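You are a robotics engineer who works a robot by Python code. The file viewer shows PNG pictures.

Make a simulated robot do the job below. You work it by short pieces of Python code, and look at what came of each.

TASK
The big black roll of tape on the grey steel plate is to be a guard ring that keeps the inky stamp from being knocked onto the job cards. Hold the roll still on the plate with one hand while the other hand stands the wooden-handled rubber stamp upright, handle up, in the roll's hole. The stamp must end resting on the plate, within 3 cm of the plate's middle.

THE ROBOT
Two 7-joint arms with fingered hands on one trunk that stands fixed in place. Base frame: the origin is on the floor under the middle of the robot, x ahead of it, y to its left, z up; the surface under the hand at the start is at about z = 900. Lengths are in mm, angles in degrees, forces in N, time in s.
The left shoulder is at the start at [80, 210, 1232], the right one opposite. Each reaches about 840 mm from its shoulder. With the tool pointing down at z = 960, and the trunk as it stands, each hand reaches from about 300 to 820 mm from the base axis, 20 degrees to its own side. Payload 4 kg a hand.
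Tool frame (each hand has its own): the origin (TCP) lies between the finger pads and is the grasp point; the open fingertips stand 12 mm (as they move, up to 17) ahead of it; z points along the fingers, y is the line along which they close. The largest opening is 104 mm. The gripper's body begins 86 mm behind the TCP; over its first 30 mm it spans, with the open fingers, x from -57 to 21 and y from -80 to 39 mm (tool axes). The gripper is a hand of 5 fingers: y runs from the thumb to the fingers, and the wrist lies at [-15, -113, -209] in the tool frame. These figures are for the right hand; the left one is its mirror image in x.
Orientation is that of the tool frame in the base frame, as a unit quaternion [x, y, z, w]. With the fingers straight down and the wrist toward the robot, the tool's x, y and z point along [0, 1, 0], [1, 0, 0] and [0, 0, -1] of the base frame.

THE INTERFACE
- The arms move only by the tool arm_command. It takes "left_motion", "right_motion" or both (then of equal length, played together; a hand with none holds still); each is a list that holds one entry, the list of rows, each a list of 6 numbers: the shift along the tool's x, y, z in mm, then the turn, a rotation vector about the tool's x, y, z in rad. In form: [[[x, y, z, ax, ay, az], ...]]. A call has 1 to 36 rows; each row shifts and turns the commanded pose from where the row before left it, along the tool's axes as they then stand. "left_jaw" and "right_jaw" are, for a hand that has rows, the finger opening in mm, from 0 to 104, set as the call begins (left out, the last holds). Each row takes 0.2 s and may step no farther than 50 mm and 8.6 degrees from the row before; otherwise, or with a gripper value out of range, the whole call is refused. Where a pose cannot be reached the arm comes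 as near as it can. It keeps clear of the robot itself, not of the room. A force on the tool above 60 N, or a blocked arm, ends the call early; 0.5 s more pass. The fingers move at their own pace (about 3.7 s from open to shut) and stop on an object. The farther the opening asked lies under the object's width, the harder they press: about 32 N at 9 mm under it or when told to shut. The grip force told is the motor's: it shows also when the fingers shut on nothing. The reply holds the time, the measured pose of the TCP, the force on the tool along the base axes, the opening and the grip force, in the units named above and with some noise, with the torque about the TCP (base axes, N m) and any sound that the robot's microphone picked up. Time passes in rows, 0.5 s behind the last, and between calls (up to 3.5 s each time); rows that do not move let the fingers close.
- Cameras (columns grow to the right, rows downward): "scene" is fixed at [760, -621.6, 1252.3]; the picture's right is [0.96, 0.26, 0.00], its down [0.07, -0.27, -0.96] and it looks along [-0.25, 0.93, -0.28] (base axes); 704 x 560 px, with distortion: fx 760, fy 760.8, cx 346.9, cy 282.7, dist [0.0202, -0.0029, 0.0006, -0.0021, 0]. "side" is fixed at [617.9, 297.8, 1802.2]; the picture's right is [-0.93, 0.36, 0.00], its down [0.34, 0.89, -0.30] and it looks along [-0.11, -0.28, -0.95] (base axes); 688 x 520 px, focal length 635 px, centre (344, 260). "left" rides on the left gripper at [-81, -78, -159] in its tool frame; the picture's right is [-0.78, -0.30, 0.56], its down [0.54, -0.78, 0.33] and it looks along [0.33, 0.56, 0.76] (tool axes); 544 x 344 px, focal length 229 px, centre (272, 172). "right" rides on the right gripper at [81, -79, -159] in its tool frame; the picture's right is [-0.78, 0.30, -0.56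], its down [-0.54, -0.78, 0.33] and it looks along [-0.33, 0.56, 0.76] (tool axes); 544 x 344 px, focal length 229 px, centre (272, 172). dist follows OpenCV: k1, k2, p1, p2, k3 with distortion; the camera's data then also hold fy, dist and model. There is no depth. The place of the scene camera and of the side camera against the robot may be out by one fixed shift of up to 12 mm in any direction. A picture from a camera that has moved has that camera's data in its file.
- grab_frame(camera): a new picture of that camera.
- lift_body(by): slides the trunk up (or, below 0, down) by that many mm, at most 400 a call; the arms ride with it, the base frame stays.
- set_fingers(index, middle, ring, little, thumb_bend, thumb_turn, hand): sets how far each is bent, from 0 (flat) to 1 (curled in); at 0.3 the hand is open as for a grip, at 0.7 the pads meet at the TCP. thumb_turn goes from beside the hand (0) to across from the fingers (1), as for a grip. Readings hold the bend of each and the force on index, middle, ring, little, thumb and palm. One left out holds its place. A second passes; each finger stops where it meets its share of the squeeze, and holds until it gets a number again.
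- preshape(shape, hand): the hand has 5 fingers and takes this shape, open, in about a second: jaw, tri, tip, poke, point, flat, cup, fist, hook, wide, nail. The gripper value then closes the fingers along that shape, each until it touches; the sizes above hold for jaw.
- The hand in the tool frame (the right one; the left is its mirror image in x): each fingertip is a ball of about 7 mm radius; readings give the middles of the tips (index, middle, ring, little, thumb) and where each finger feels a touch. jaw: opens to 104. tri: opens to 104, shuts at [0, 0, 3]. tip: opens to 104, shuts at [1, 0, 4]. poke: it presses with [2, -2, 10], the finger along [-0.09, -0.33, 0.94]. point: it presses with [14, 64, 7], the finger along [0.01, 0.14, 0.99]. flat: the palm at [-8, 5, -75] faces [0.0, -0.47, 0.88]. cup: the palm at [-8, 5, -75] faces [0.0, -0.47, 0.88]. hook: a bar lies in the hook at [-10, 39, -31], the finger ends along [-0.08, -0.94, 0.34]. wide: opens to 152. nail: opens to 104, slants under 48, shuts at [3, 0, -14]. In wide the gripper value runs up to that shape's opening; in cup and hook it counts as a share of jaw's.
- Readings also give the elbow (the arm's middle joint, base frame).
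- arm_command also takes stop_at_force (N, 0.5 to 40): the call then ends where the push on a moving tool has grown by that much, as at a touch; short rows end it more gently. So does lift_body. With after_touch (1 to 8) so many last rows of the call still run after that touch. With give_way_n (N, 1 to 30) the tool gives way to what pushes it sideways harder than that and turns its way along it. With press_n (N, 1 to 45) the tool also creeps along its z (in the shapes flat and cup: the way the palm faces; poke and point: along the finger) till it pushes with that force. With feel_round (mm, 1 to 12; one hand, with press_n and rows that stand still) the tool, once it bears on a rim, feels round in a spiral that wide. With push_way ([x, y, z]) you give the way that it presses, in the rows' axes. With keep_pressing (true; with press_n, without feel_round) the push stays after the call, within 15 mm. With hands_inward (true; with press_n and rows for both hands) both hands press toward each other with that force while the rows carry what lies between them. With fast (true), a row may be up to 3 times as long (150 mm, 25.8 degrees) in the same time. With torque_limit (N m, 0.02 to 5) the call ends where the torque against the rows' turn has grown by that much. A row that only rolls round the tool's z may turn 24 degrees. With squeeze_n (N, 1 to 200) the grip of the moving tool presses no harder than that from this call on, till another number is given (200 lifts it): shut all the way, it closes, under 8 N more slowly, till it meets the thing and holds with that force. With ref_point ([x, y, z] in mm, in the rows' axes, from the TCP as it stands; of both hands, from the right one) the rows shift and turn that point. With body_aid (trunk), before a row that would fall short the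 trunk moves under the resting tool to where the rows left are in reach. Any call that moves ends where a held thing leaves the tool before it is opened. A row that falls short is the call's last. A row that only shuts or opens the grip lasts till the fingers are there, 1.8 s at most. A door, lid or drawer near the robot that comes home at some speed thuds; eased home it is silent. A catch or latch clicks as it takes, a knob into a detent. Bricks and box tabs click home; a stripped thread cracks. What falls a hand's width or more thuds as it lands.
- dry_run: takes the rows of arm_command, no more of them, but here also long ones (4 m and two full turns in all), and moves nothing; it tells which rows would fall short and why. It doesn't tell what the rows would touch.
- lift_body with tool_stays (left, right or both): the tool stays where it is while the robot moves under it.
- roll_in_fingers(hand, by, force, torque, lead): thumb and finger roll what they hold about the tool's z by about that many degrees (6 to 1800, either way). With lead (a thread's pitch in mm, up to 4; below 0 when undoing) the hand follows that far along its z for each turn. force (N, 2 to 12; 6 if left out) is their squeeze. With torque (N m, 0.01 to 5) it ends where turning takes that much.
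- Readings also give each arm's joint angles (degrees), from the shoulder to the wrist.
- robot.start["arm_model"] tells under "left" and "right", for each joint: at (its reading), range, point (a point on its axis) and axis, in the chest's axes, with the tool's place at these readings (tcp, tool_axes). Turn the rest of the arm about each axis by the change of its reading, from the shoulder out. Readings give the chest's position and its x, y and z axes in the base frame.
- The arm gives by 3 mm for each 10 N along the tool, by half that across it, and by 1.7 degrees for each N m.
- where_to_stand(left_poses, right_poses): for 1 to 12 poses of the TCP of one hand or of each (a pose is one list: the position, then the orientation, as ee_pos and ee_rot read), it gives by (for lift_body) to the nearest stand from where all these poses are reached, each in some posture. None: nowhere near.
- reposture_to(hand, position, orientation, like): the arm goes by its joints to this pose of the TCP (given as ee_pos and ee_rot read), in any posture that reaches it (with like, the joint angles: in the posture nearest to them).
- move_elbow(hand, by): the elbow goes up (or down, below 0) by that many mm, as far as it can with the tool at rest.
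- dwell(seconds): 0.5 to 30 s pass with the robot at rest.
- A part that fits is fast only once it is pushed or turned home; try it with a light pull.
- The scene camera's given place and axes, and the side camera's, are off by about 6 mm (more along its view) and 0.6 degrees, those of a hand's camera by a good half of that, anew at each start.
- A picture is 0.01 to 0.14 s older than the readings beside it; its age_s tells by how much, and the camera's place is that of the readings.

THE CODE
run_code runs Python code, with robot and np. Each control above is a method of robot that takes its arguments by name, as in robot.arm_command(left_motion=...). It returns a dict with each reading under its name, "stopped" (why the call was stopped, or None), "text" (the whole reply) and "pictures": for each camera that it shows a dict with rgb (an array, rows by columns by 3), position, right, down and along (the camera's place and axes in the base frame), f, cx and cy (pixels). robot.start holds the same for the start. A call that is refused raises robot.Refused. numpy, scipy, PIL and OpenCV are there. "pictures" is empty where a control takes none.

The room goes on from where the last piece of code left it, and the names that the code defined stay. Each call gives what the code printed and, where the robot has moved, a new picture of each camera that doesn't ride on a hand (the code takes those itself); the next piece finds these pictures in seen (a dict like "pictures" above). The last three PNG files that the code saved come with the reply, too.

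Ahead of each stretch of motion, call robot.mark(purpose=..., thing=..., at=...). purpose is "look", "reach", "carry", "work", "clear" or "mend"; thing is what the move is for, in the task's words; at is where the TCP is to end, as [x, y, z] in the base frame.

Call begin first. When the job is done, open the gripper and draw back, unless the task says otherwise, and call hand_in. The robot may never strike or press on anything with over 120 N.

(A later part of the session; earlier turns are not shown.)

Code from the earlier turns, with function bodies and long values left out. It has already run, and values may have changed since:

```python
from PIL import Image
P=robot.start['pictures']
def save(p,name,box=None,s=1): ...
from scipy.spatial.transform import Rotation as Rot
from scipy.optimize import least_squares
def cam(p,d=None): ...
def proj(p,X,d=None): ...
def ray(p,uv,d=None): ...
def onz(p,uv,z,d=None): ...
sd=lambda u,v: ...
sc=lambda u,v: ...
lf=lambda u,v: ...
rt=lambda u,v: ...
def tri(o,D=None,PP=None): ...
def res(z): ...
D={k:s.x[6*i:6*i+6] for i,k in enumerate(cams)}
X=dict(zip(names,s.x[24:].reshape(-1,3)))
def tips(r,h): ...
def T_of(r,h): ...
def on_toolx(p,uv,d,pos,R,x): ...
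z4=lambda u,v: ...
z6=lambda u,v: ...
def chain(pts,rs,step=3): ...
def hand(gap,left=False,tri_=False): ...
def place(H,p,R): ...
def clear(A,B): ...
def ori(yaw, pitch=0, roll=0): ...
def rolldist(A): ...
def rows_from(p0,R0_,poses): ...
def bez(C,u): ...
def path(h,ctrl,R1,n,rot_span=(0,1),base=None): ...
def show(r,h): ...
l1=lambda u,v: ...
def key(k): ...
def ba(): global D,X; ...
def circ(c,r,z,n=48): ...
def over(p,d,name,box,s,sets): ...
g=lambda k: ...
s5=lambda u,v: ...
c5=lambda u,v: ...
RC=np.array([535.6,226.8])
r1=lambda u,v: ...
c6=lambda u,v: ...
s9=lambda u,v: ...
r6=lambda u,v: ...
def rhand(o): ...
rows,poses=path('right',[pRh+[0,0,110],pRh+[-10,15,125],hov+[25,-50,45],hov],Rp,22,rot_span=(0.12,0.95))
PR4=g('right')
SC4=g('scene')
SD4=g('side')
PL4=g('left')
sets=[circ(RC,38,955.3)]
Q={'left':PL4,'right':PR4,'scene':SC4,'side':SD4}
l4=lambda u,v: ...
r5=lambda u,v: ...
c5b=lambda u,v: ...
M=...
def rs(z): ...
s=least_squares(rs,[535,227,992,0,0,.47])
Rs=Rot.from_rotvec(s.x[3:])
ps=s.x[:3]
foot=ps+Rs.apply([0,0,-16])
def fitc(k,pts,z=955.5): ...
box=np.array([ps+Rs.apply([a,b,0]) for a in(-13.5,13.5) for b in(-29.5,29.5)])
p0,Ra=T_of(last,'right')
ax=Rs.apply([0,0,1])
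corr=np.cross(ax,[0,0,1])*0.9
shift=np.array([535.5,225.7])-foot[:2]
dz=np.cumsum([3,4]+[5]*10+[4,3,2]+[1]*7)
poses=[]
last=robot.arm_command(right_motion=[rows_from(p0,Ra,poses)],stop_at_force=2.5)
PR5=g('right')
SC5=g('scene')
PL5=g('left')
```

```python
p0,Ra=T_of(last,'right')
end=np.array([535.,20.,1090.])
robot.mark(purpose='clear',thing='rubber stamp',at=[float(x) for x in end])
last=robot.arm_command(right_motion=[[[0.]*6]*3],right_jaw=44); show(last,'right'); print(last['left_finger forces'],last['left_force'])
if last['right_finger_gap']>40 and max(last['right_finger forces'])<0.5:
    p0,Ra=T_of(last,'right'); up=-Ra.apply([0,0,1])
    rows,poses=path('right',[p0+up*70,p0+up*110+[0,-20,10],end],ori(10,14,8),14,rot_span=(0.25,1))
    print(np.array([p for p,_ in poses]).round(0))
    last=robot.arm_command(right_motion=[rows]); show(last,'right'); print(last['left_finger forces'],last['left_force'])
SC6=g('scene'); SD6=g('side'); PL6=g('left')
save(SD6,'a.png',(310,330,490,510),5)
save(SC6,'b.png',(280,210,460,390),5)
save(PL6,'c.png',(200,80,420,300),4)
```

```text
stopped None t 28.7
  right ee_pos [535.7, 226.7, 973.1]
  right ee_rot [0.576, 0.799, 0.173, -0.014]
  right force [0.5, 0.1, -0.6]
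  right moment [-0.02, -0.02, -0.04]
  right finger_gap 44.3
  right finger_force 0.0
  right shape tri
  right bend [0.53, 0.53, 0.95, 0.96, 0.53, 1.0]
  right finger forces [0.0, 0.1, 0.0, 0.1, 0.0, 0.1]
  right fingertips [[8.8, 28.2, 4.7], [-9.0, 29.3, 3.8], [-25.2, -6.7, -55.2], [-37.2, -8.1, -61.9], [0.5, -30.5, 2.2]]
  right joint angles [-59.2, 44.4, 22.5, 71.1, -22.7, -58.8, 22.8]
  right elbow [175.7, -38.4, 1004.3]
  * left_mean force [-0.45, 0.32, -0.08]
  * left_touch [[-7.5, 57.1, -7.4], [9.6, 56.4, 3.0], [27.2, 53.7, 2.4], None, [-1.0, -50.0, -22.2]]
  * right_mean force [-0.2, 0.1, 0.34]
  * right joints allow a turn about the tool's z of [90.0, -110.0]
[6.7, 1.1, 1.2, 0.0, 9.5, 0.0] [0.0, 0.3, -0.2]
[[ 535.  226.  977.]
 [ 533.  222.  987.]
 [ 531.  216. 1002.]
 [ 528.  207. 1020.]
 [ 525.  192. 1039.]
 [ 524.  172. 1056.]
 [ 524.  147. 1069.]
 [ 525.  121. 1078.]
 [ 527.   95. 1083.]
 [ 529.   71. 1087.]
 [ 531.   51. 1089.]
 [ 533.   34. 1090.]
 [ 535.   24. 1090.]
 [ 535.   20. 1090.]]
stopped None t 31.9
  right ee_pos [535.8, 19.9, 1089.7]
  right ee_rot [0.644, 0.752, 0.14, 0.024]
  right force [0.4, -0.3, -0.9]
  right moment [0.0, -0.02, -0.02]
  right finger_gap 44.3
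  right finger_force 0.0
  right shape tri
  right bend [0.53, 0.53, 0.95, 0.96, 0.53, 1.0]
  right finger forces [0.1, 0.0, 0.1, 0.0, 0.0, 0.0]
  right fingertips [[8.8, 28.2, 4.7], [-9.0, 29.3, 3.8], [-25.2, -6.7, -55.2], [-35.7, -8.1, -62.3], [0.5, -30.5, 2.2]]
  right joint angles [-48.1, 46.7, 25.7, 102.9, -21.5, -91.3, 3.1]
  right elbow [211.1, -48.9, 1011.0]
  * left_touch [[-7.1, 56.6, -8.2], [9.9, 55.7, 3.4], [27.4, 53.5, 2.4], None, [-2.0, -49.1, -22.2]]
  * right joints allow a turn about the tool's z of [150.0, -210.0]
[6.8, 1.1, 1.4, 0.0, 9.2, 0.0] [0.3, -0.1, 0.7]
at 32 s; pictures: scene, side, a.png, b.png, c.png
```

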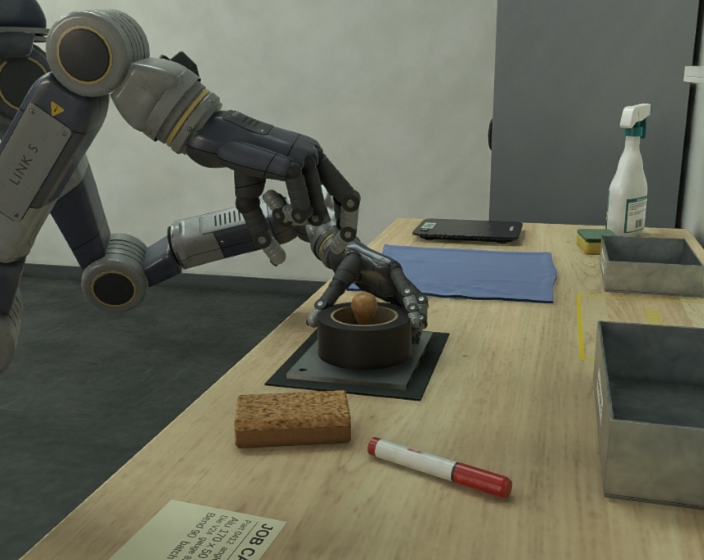

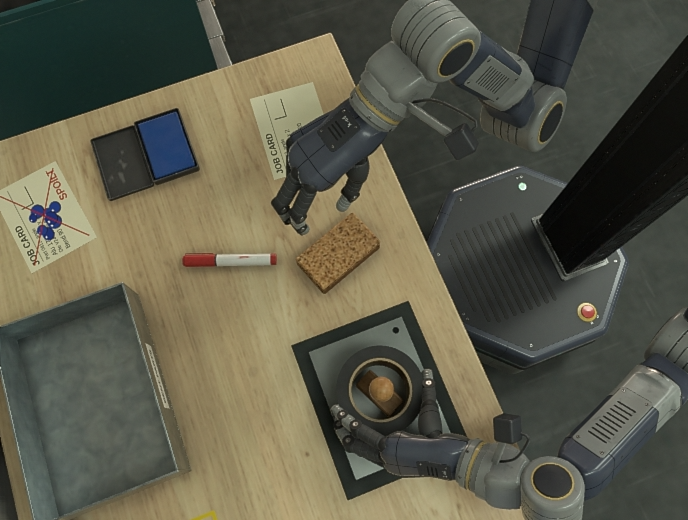

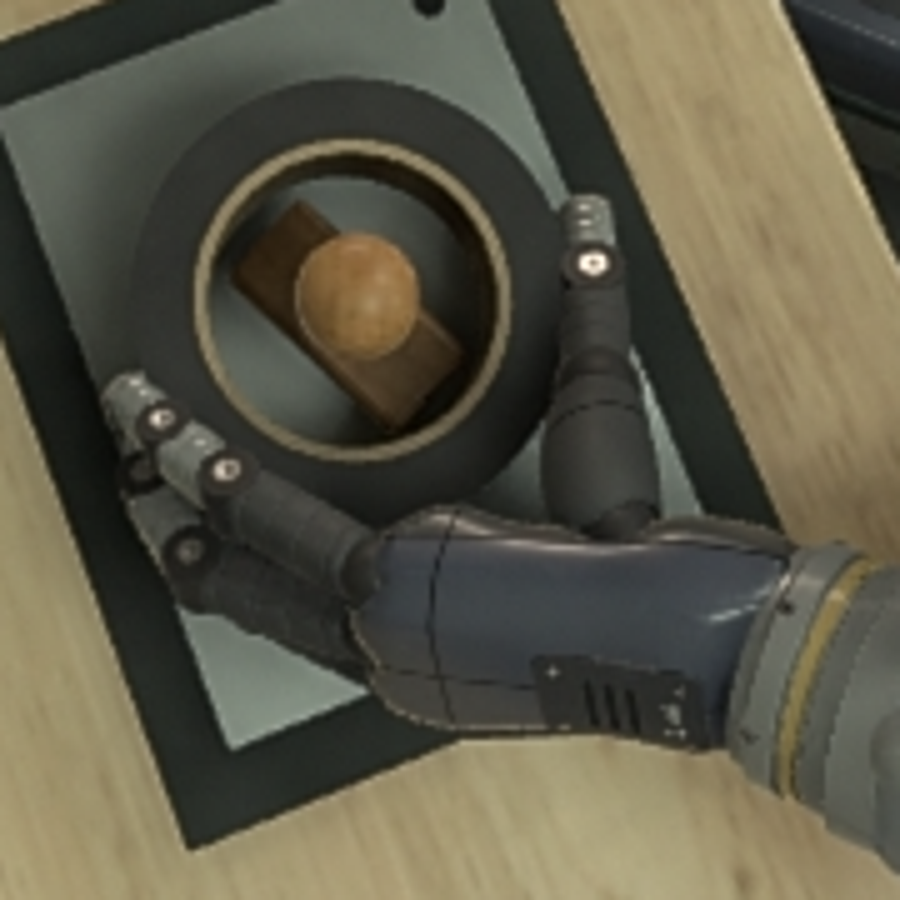

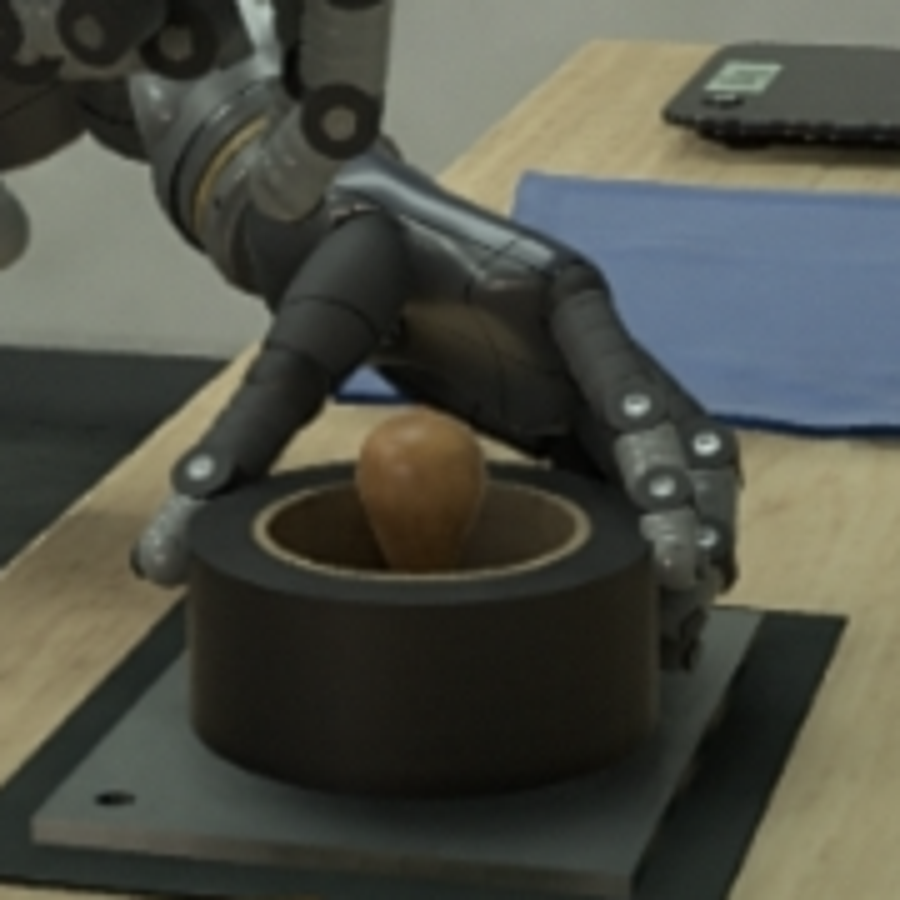

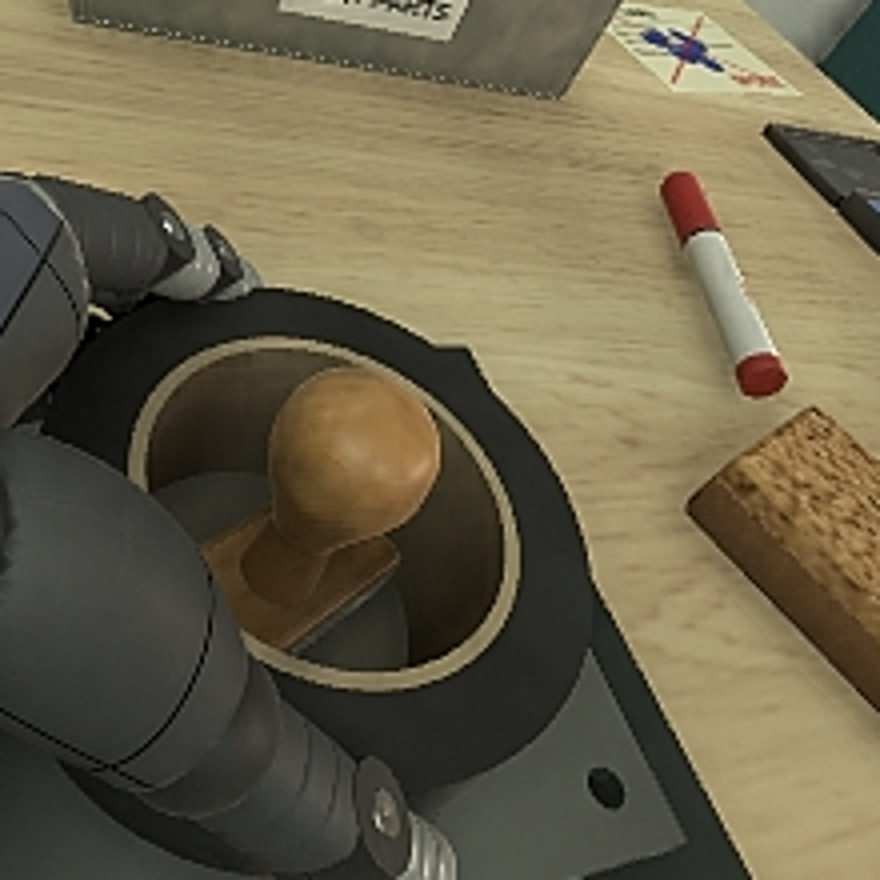

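```python
end=np.array([520.,350.,1085.])
robot.mark(purpose='clear',thing='roll of tape',at=[float(x) for x in end])
last=robot.arm_command(left_motion=[[[0.]*6]*4],left_jaw=146); show(last,'left')
if last['left_finger_gap']>134 and max(last['left_finger forces'])<0.5:
    p0,Ra=T_of(last,'left'); up=-Ra.apply([0,0,1])
    rows,poses=path('left',[p0+up*80+[0,0,12],end],ori(0,2,-42),11,rot_span=(0.3,1))
    last=robot.arm_command(left_motion=[rows]); show(last,'left')
SC7=g('scene'); SD7=g('side'); PL7=g('left')
save(SD7,'a.png',(280,290,480,510),4)
save(SC7,'b.png',(260,260,460,410),5)
Image.fromarray(np.clip(np.abs(SD7['rgb'].astype(int)-P['side']['rgb'].astype(int))*3,0,255).astype(np.uint8)).save('c.png')
```

```text
stopped None t 33.9
  left ee_pos [534.6, 231.0, 944.6]
  left ee_rot [0.62, 0.628, -0.32, 0.345]
  left force [0.1, 0.4, 0.0]
  left moment [0.03, 0.0, 0.0]
  left finger_gap 146.7
  left finger_force 0.1
  left shape wide
  left bend [0.16, 0.18, 0.15, 0.03, 0.0, 1.0]
  left finger forces [0.1, 0.1, 0.0, 0.0, 0.0, 0.0]
  left fingertips [[-7.0, 80.0, -12.1], [10.6, 79.3, -10.9], [28.5, 80.1, -14.0], [44.7, 74.7, -34.0], [-0.7, -81.0, -13.2]]
  left joint angles [59.6, 28.6, -41.5, 81.7, 76.5, -72.2, 1.1]
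  left elbow [131.8, 327.9, 962.6]
  * left_mean force [0.15, 0.03, 0.1]
  * right_mean force [0.1, 0.08, 0.23]
  * left joints allow a turn about the tool's z of [90.0, -150.0]
stopped None t 36.5
  left ee_pos [520.1, 349.9, 1085.6]
  left ee_rot [0.654, 0.667, -0.241, 0.264]
  left force [0.7, 0.1, 0.6]
  left moment [-0.01, -0.04, -0.01]
  left finger_gap 146.7
  left finger_force 0.0
  left shape wide
  left bend [0.16, 0.18, 0.15, 0.03, 0.0, 1.0]
  left finger forces [0.0, 0.1, 0.1, 0.1, 0.0, 0.1]
  left fingertips [[-7.0, 80.0, -12.1], [10.6, 79.3, -10.9], [28.5, 80.1, -14.0], [44.7, 74.7, -34.0], [-0.7, -81.0, -13.2]]
  left joint angles [64.5, 54.4, -35.5, 82.0, 79.6, -89.5, 10.1]
  left elbow [171.0, 424.2, 1044.2]
  * left joints allow a turn about the tool's z of [80.0, -130.0]
at 36 s; pictures: scene, side, a.png, b.png, c.png
```

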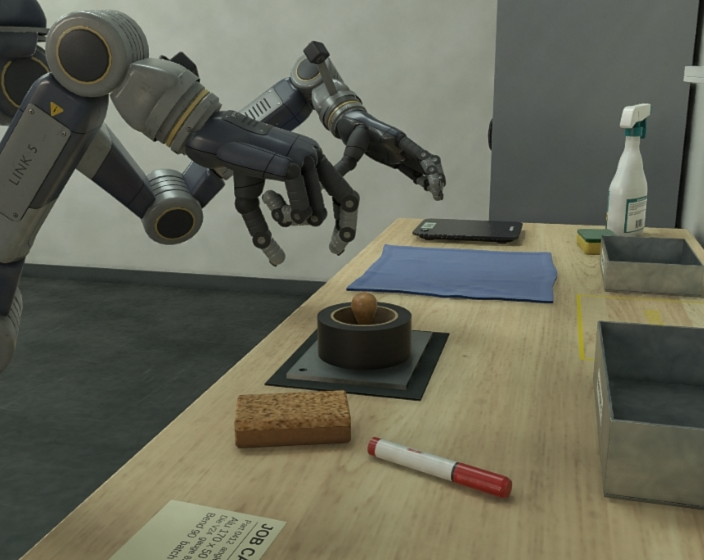

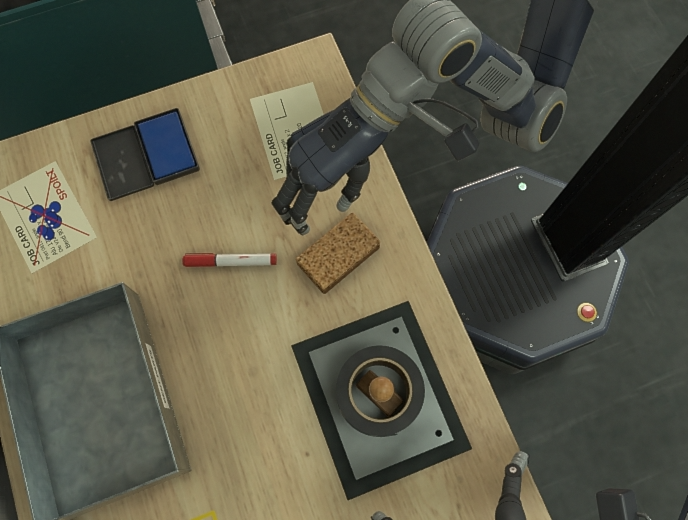

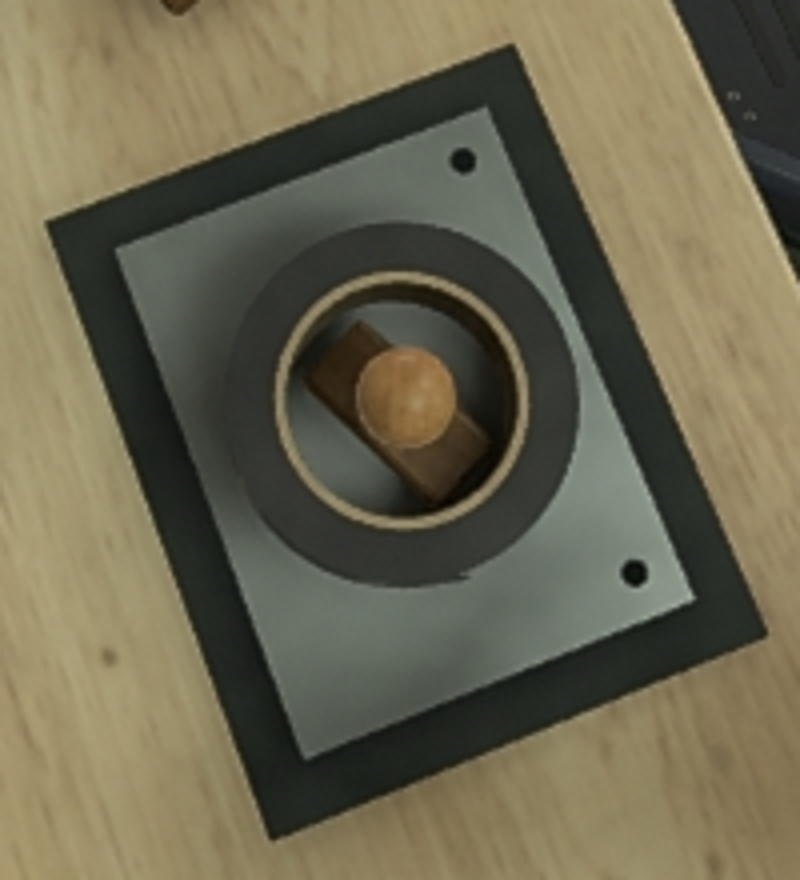

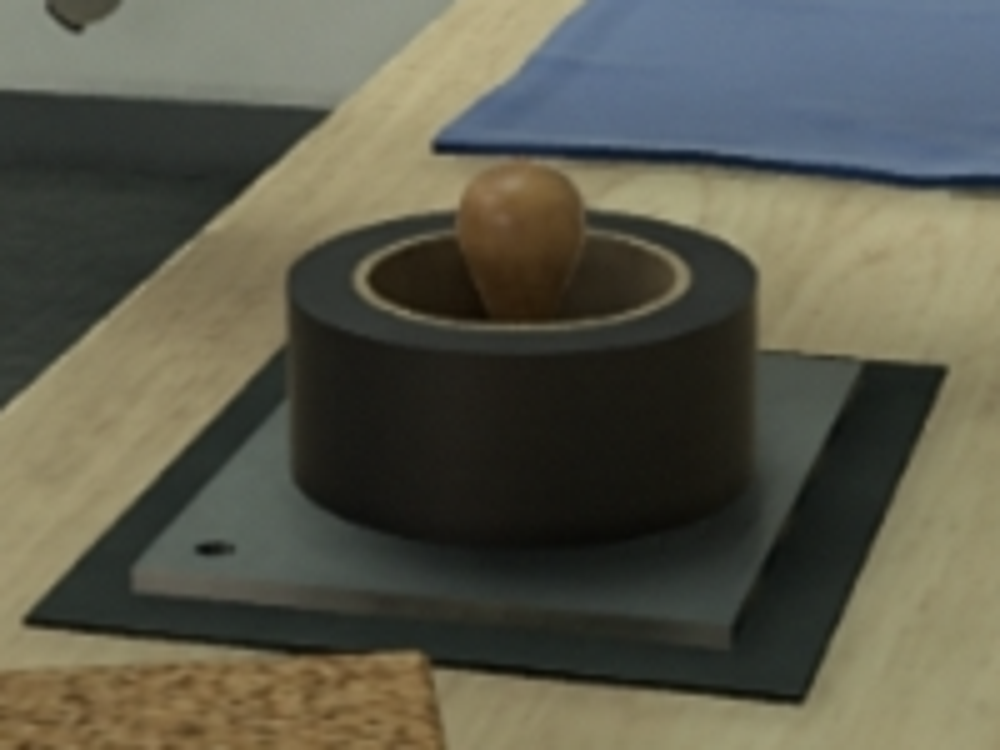

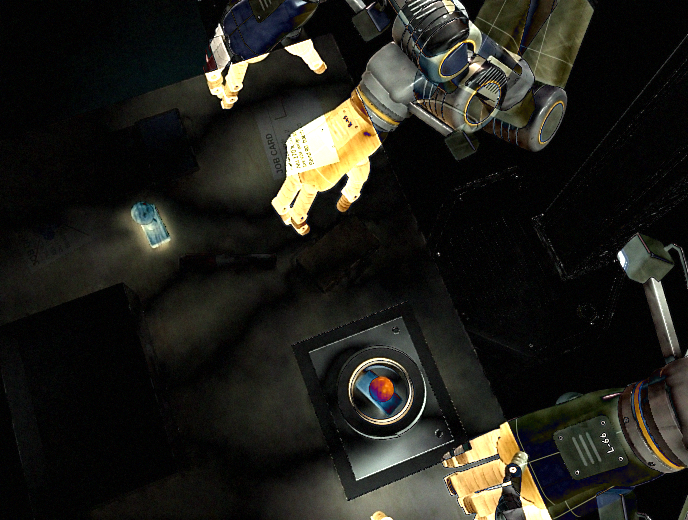

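```python
Q={'side':SD7,'scene':SC7}
a=lambda u,v:('side',(u/4+280,v/4+290)); b=lambda u,v:('scene',(u/5+260,v/5+260))
kn=tri([a(406,396),b(521,222)],D,Q); ro=tri([a(402,400),b(522,277)],D,Q)
pc=np.mean([onz(SD7,a(*u)[1],907.5,D['side']) for u in [(487,106),(116,249),(307,759),(695,600)]],0)
print(kn.round(1),ro.round(1),pc.round(1),'stamp-mid',np.linalg.norm((kn-pc)[:2]).round(1),'roll moved',np.linalg.norm((ro-X['roll'])[:2]).round(1),'knob rise',(kn[2]-X['knob'][2]).round(1))
```

```text
[534.7 226.6 969. ] [535.1 226.2 955.1] [534.4 228.8 907.5] stamp-mid 2.2 roll moved 2.7 knob rise 7.0
at 36 s; pictures: none, as the robot has not moved
```

Request:
hand_in()

```text
Handed in.
```

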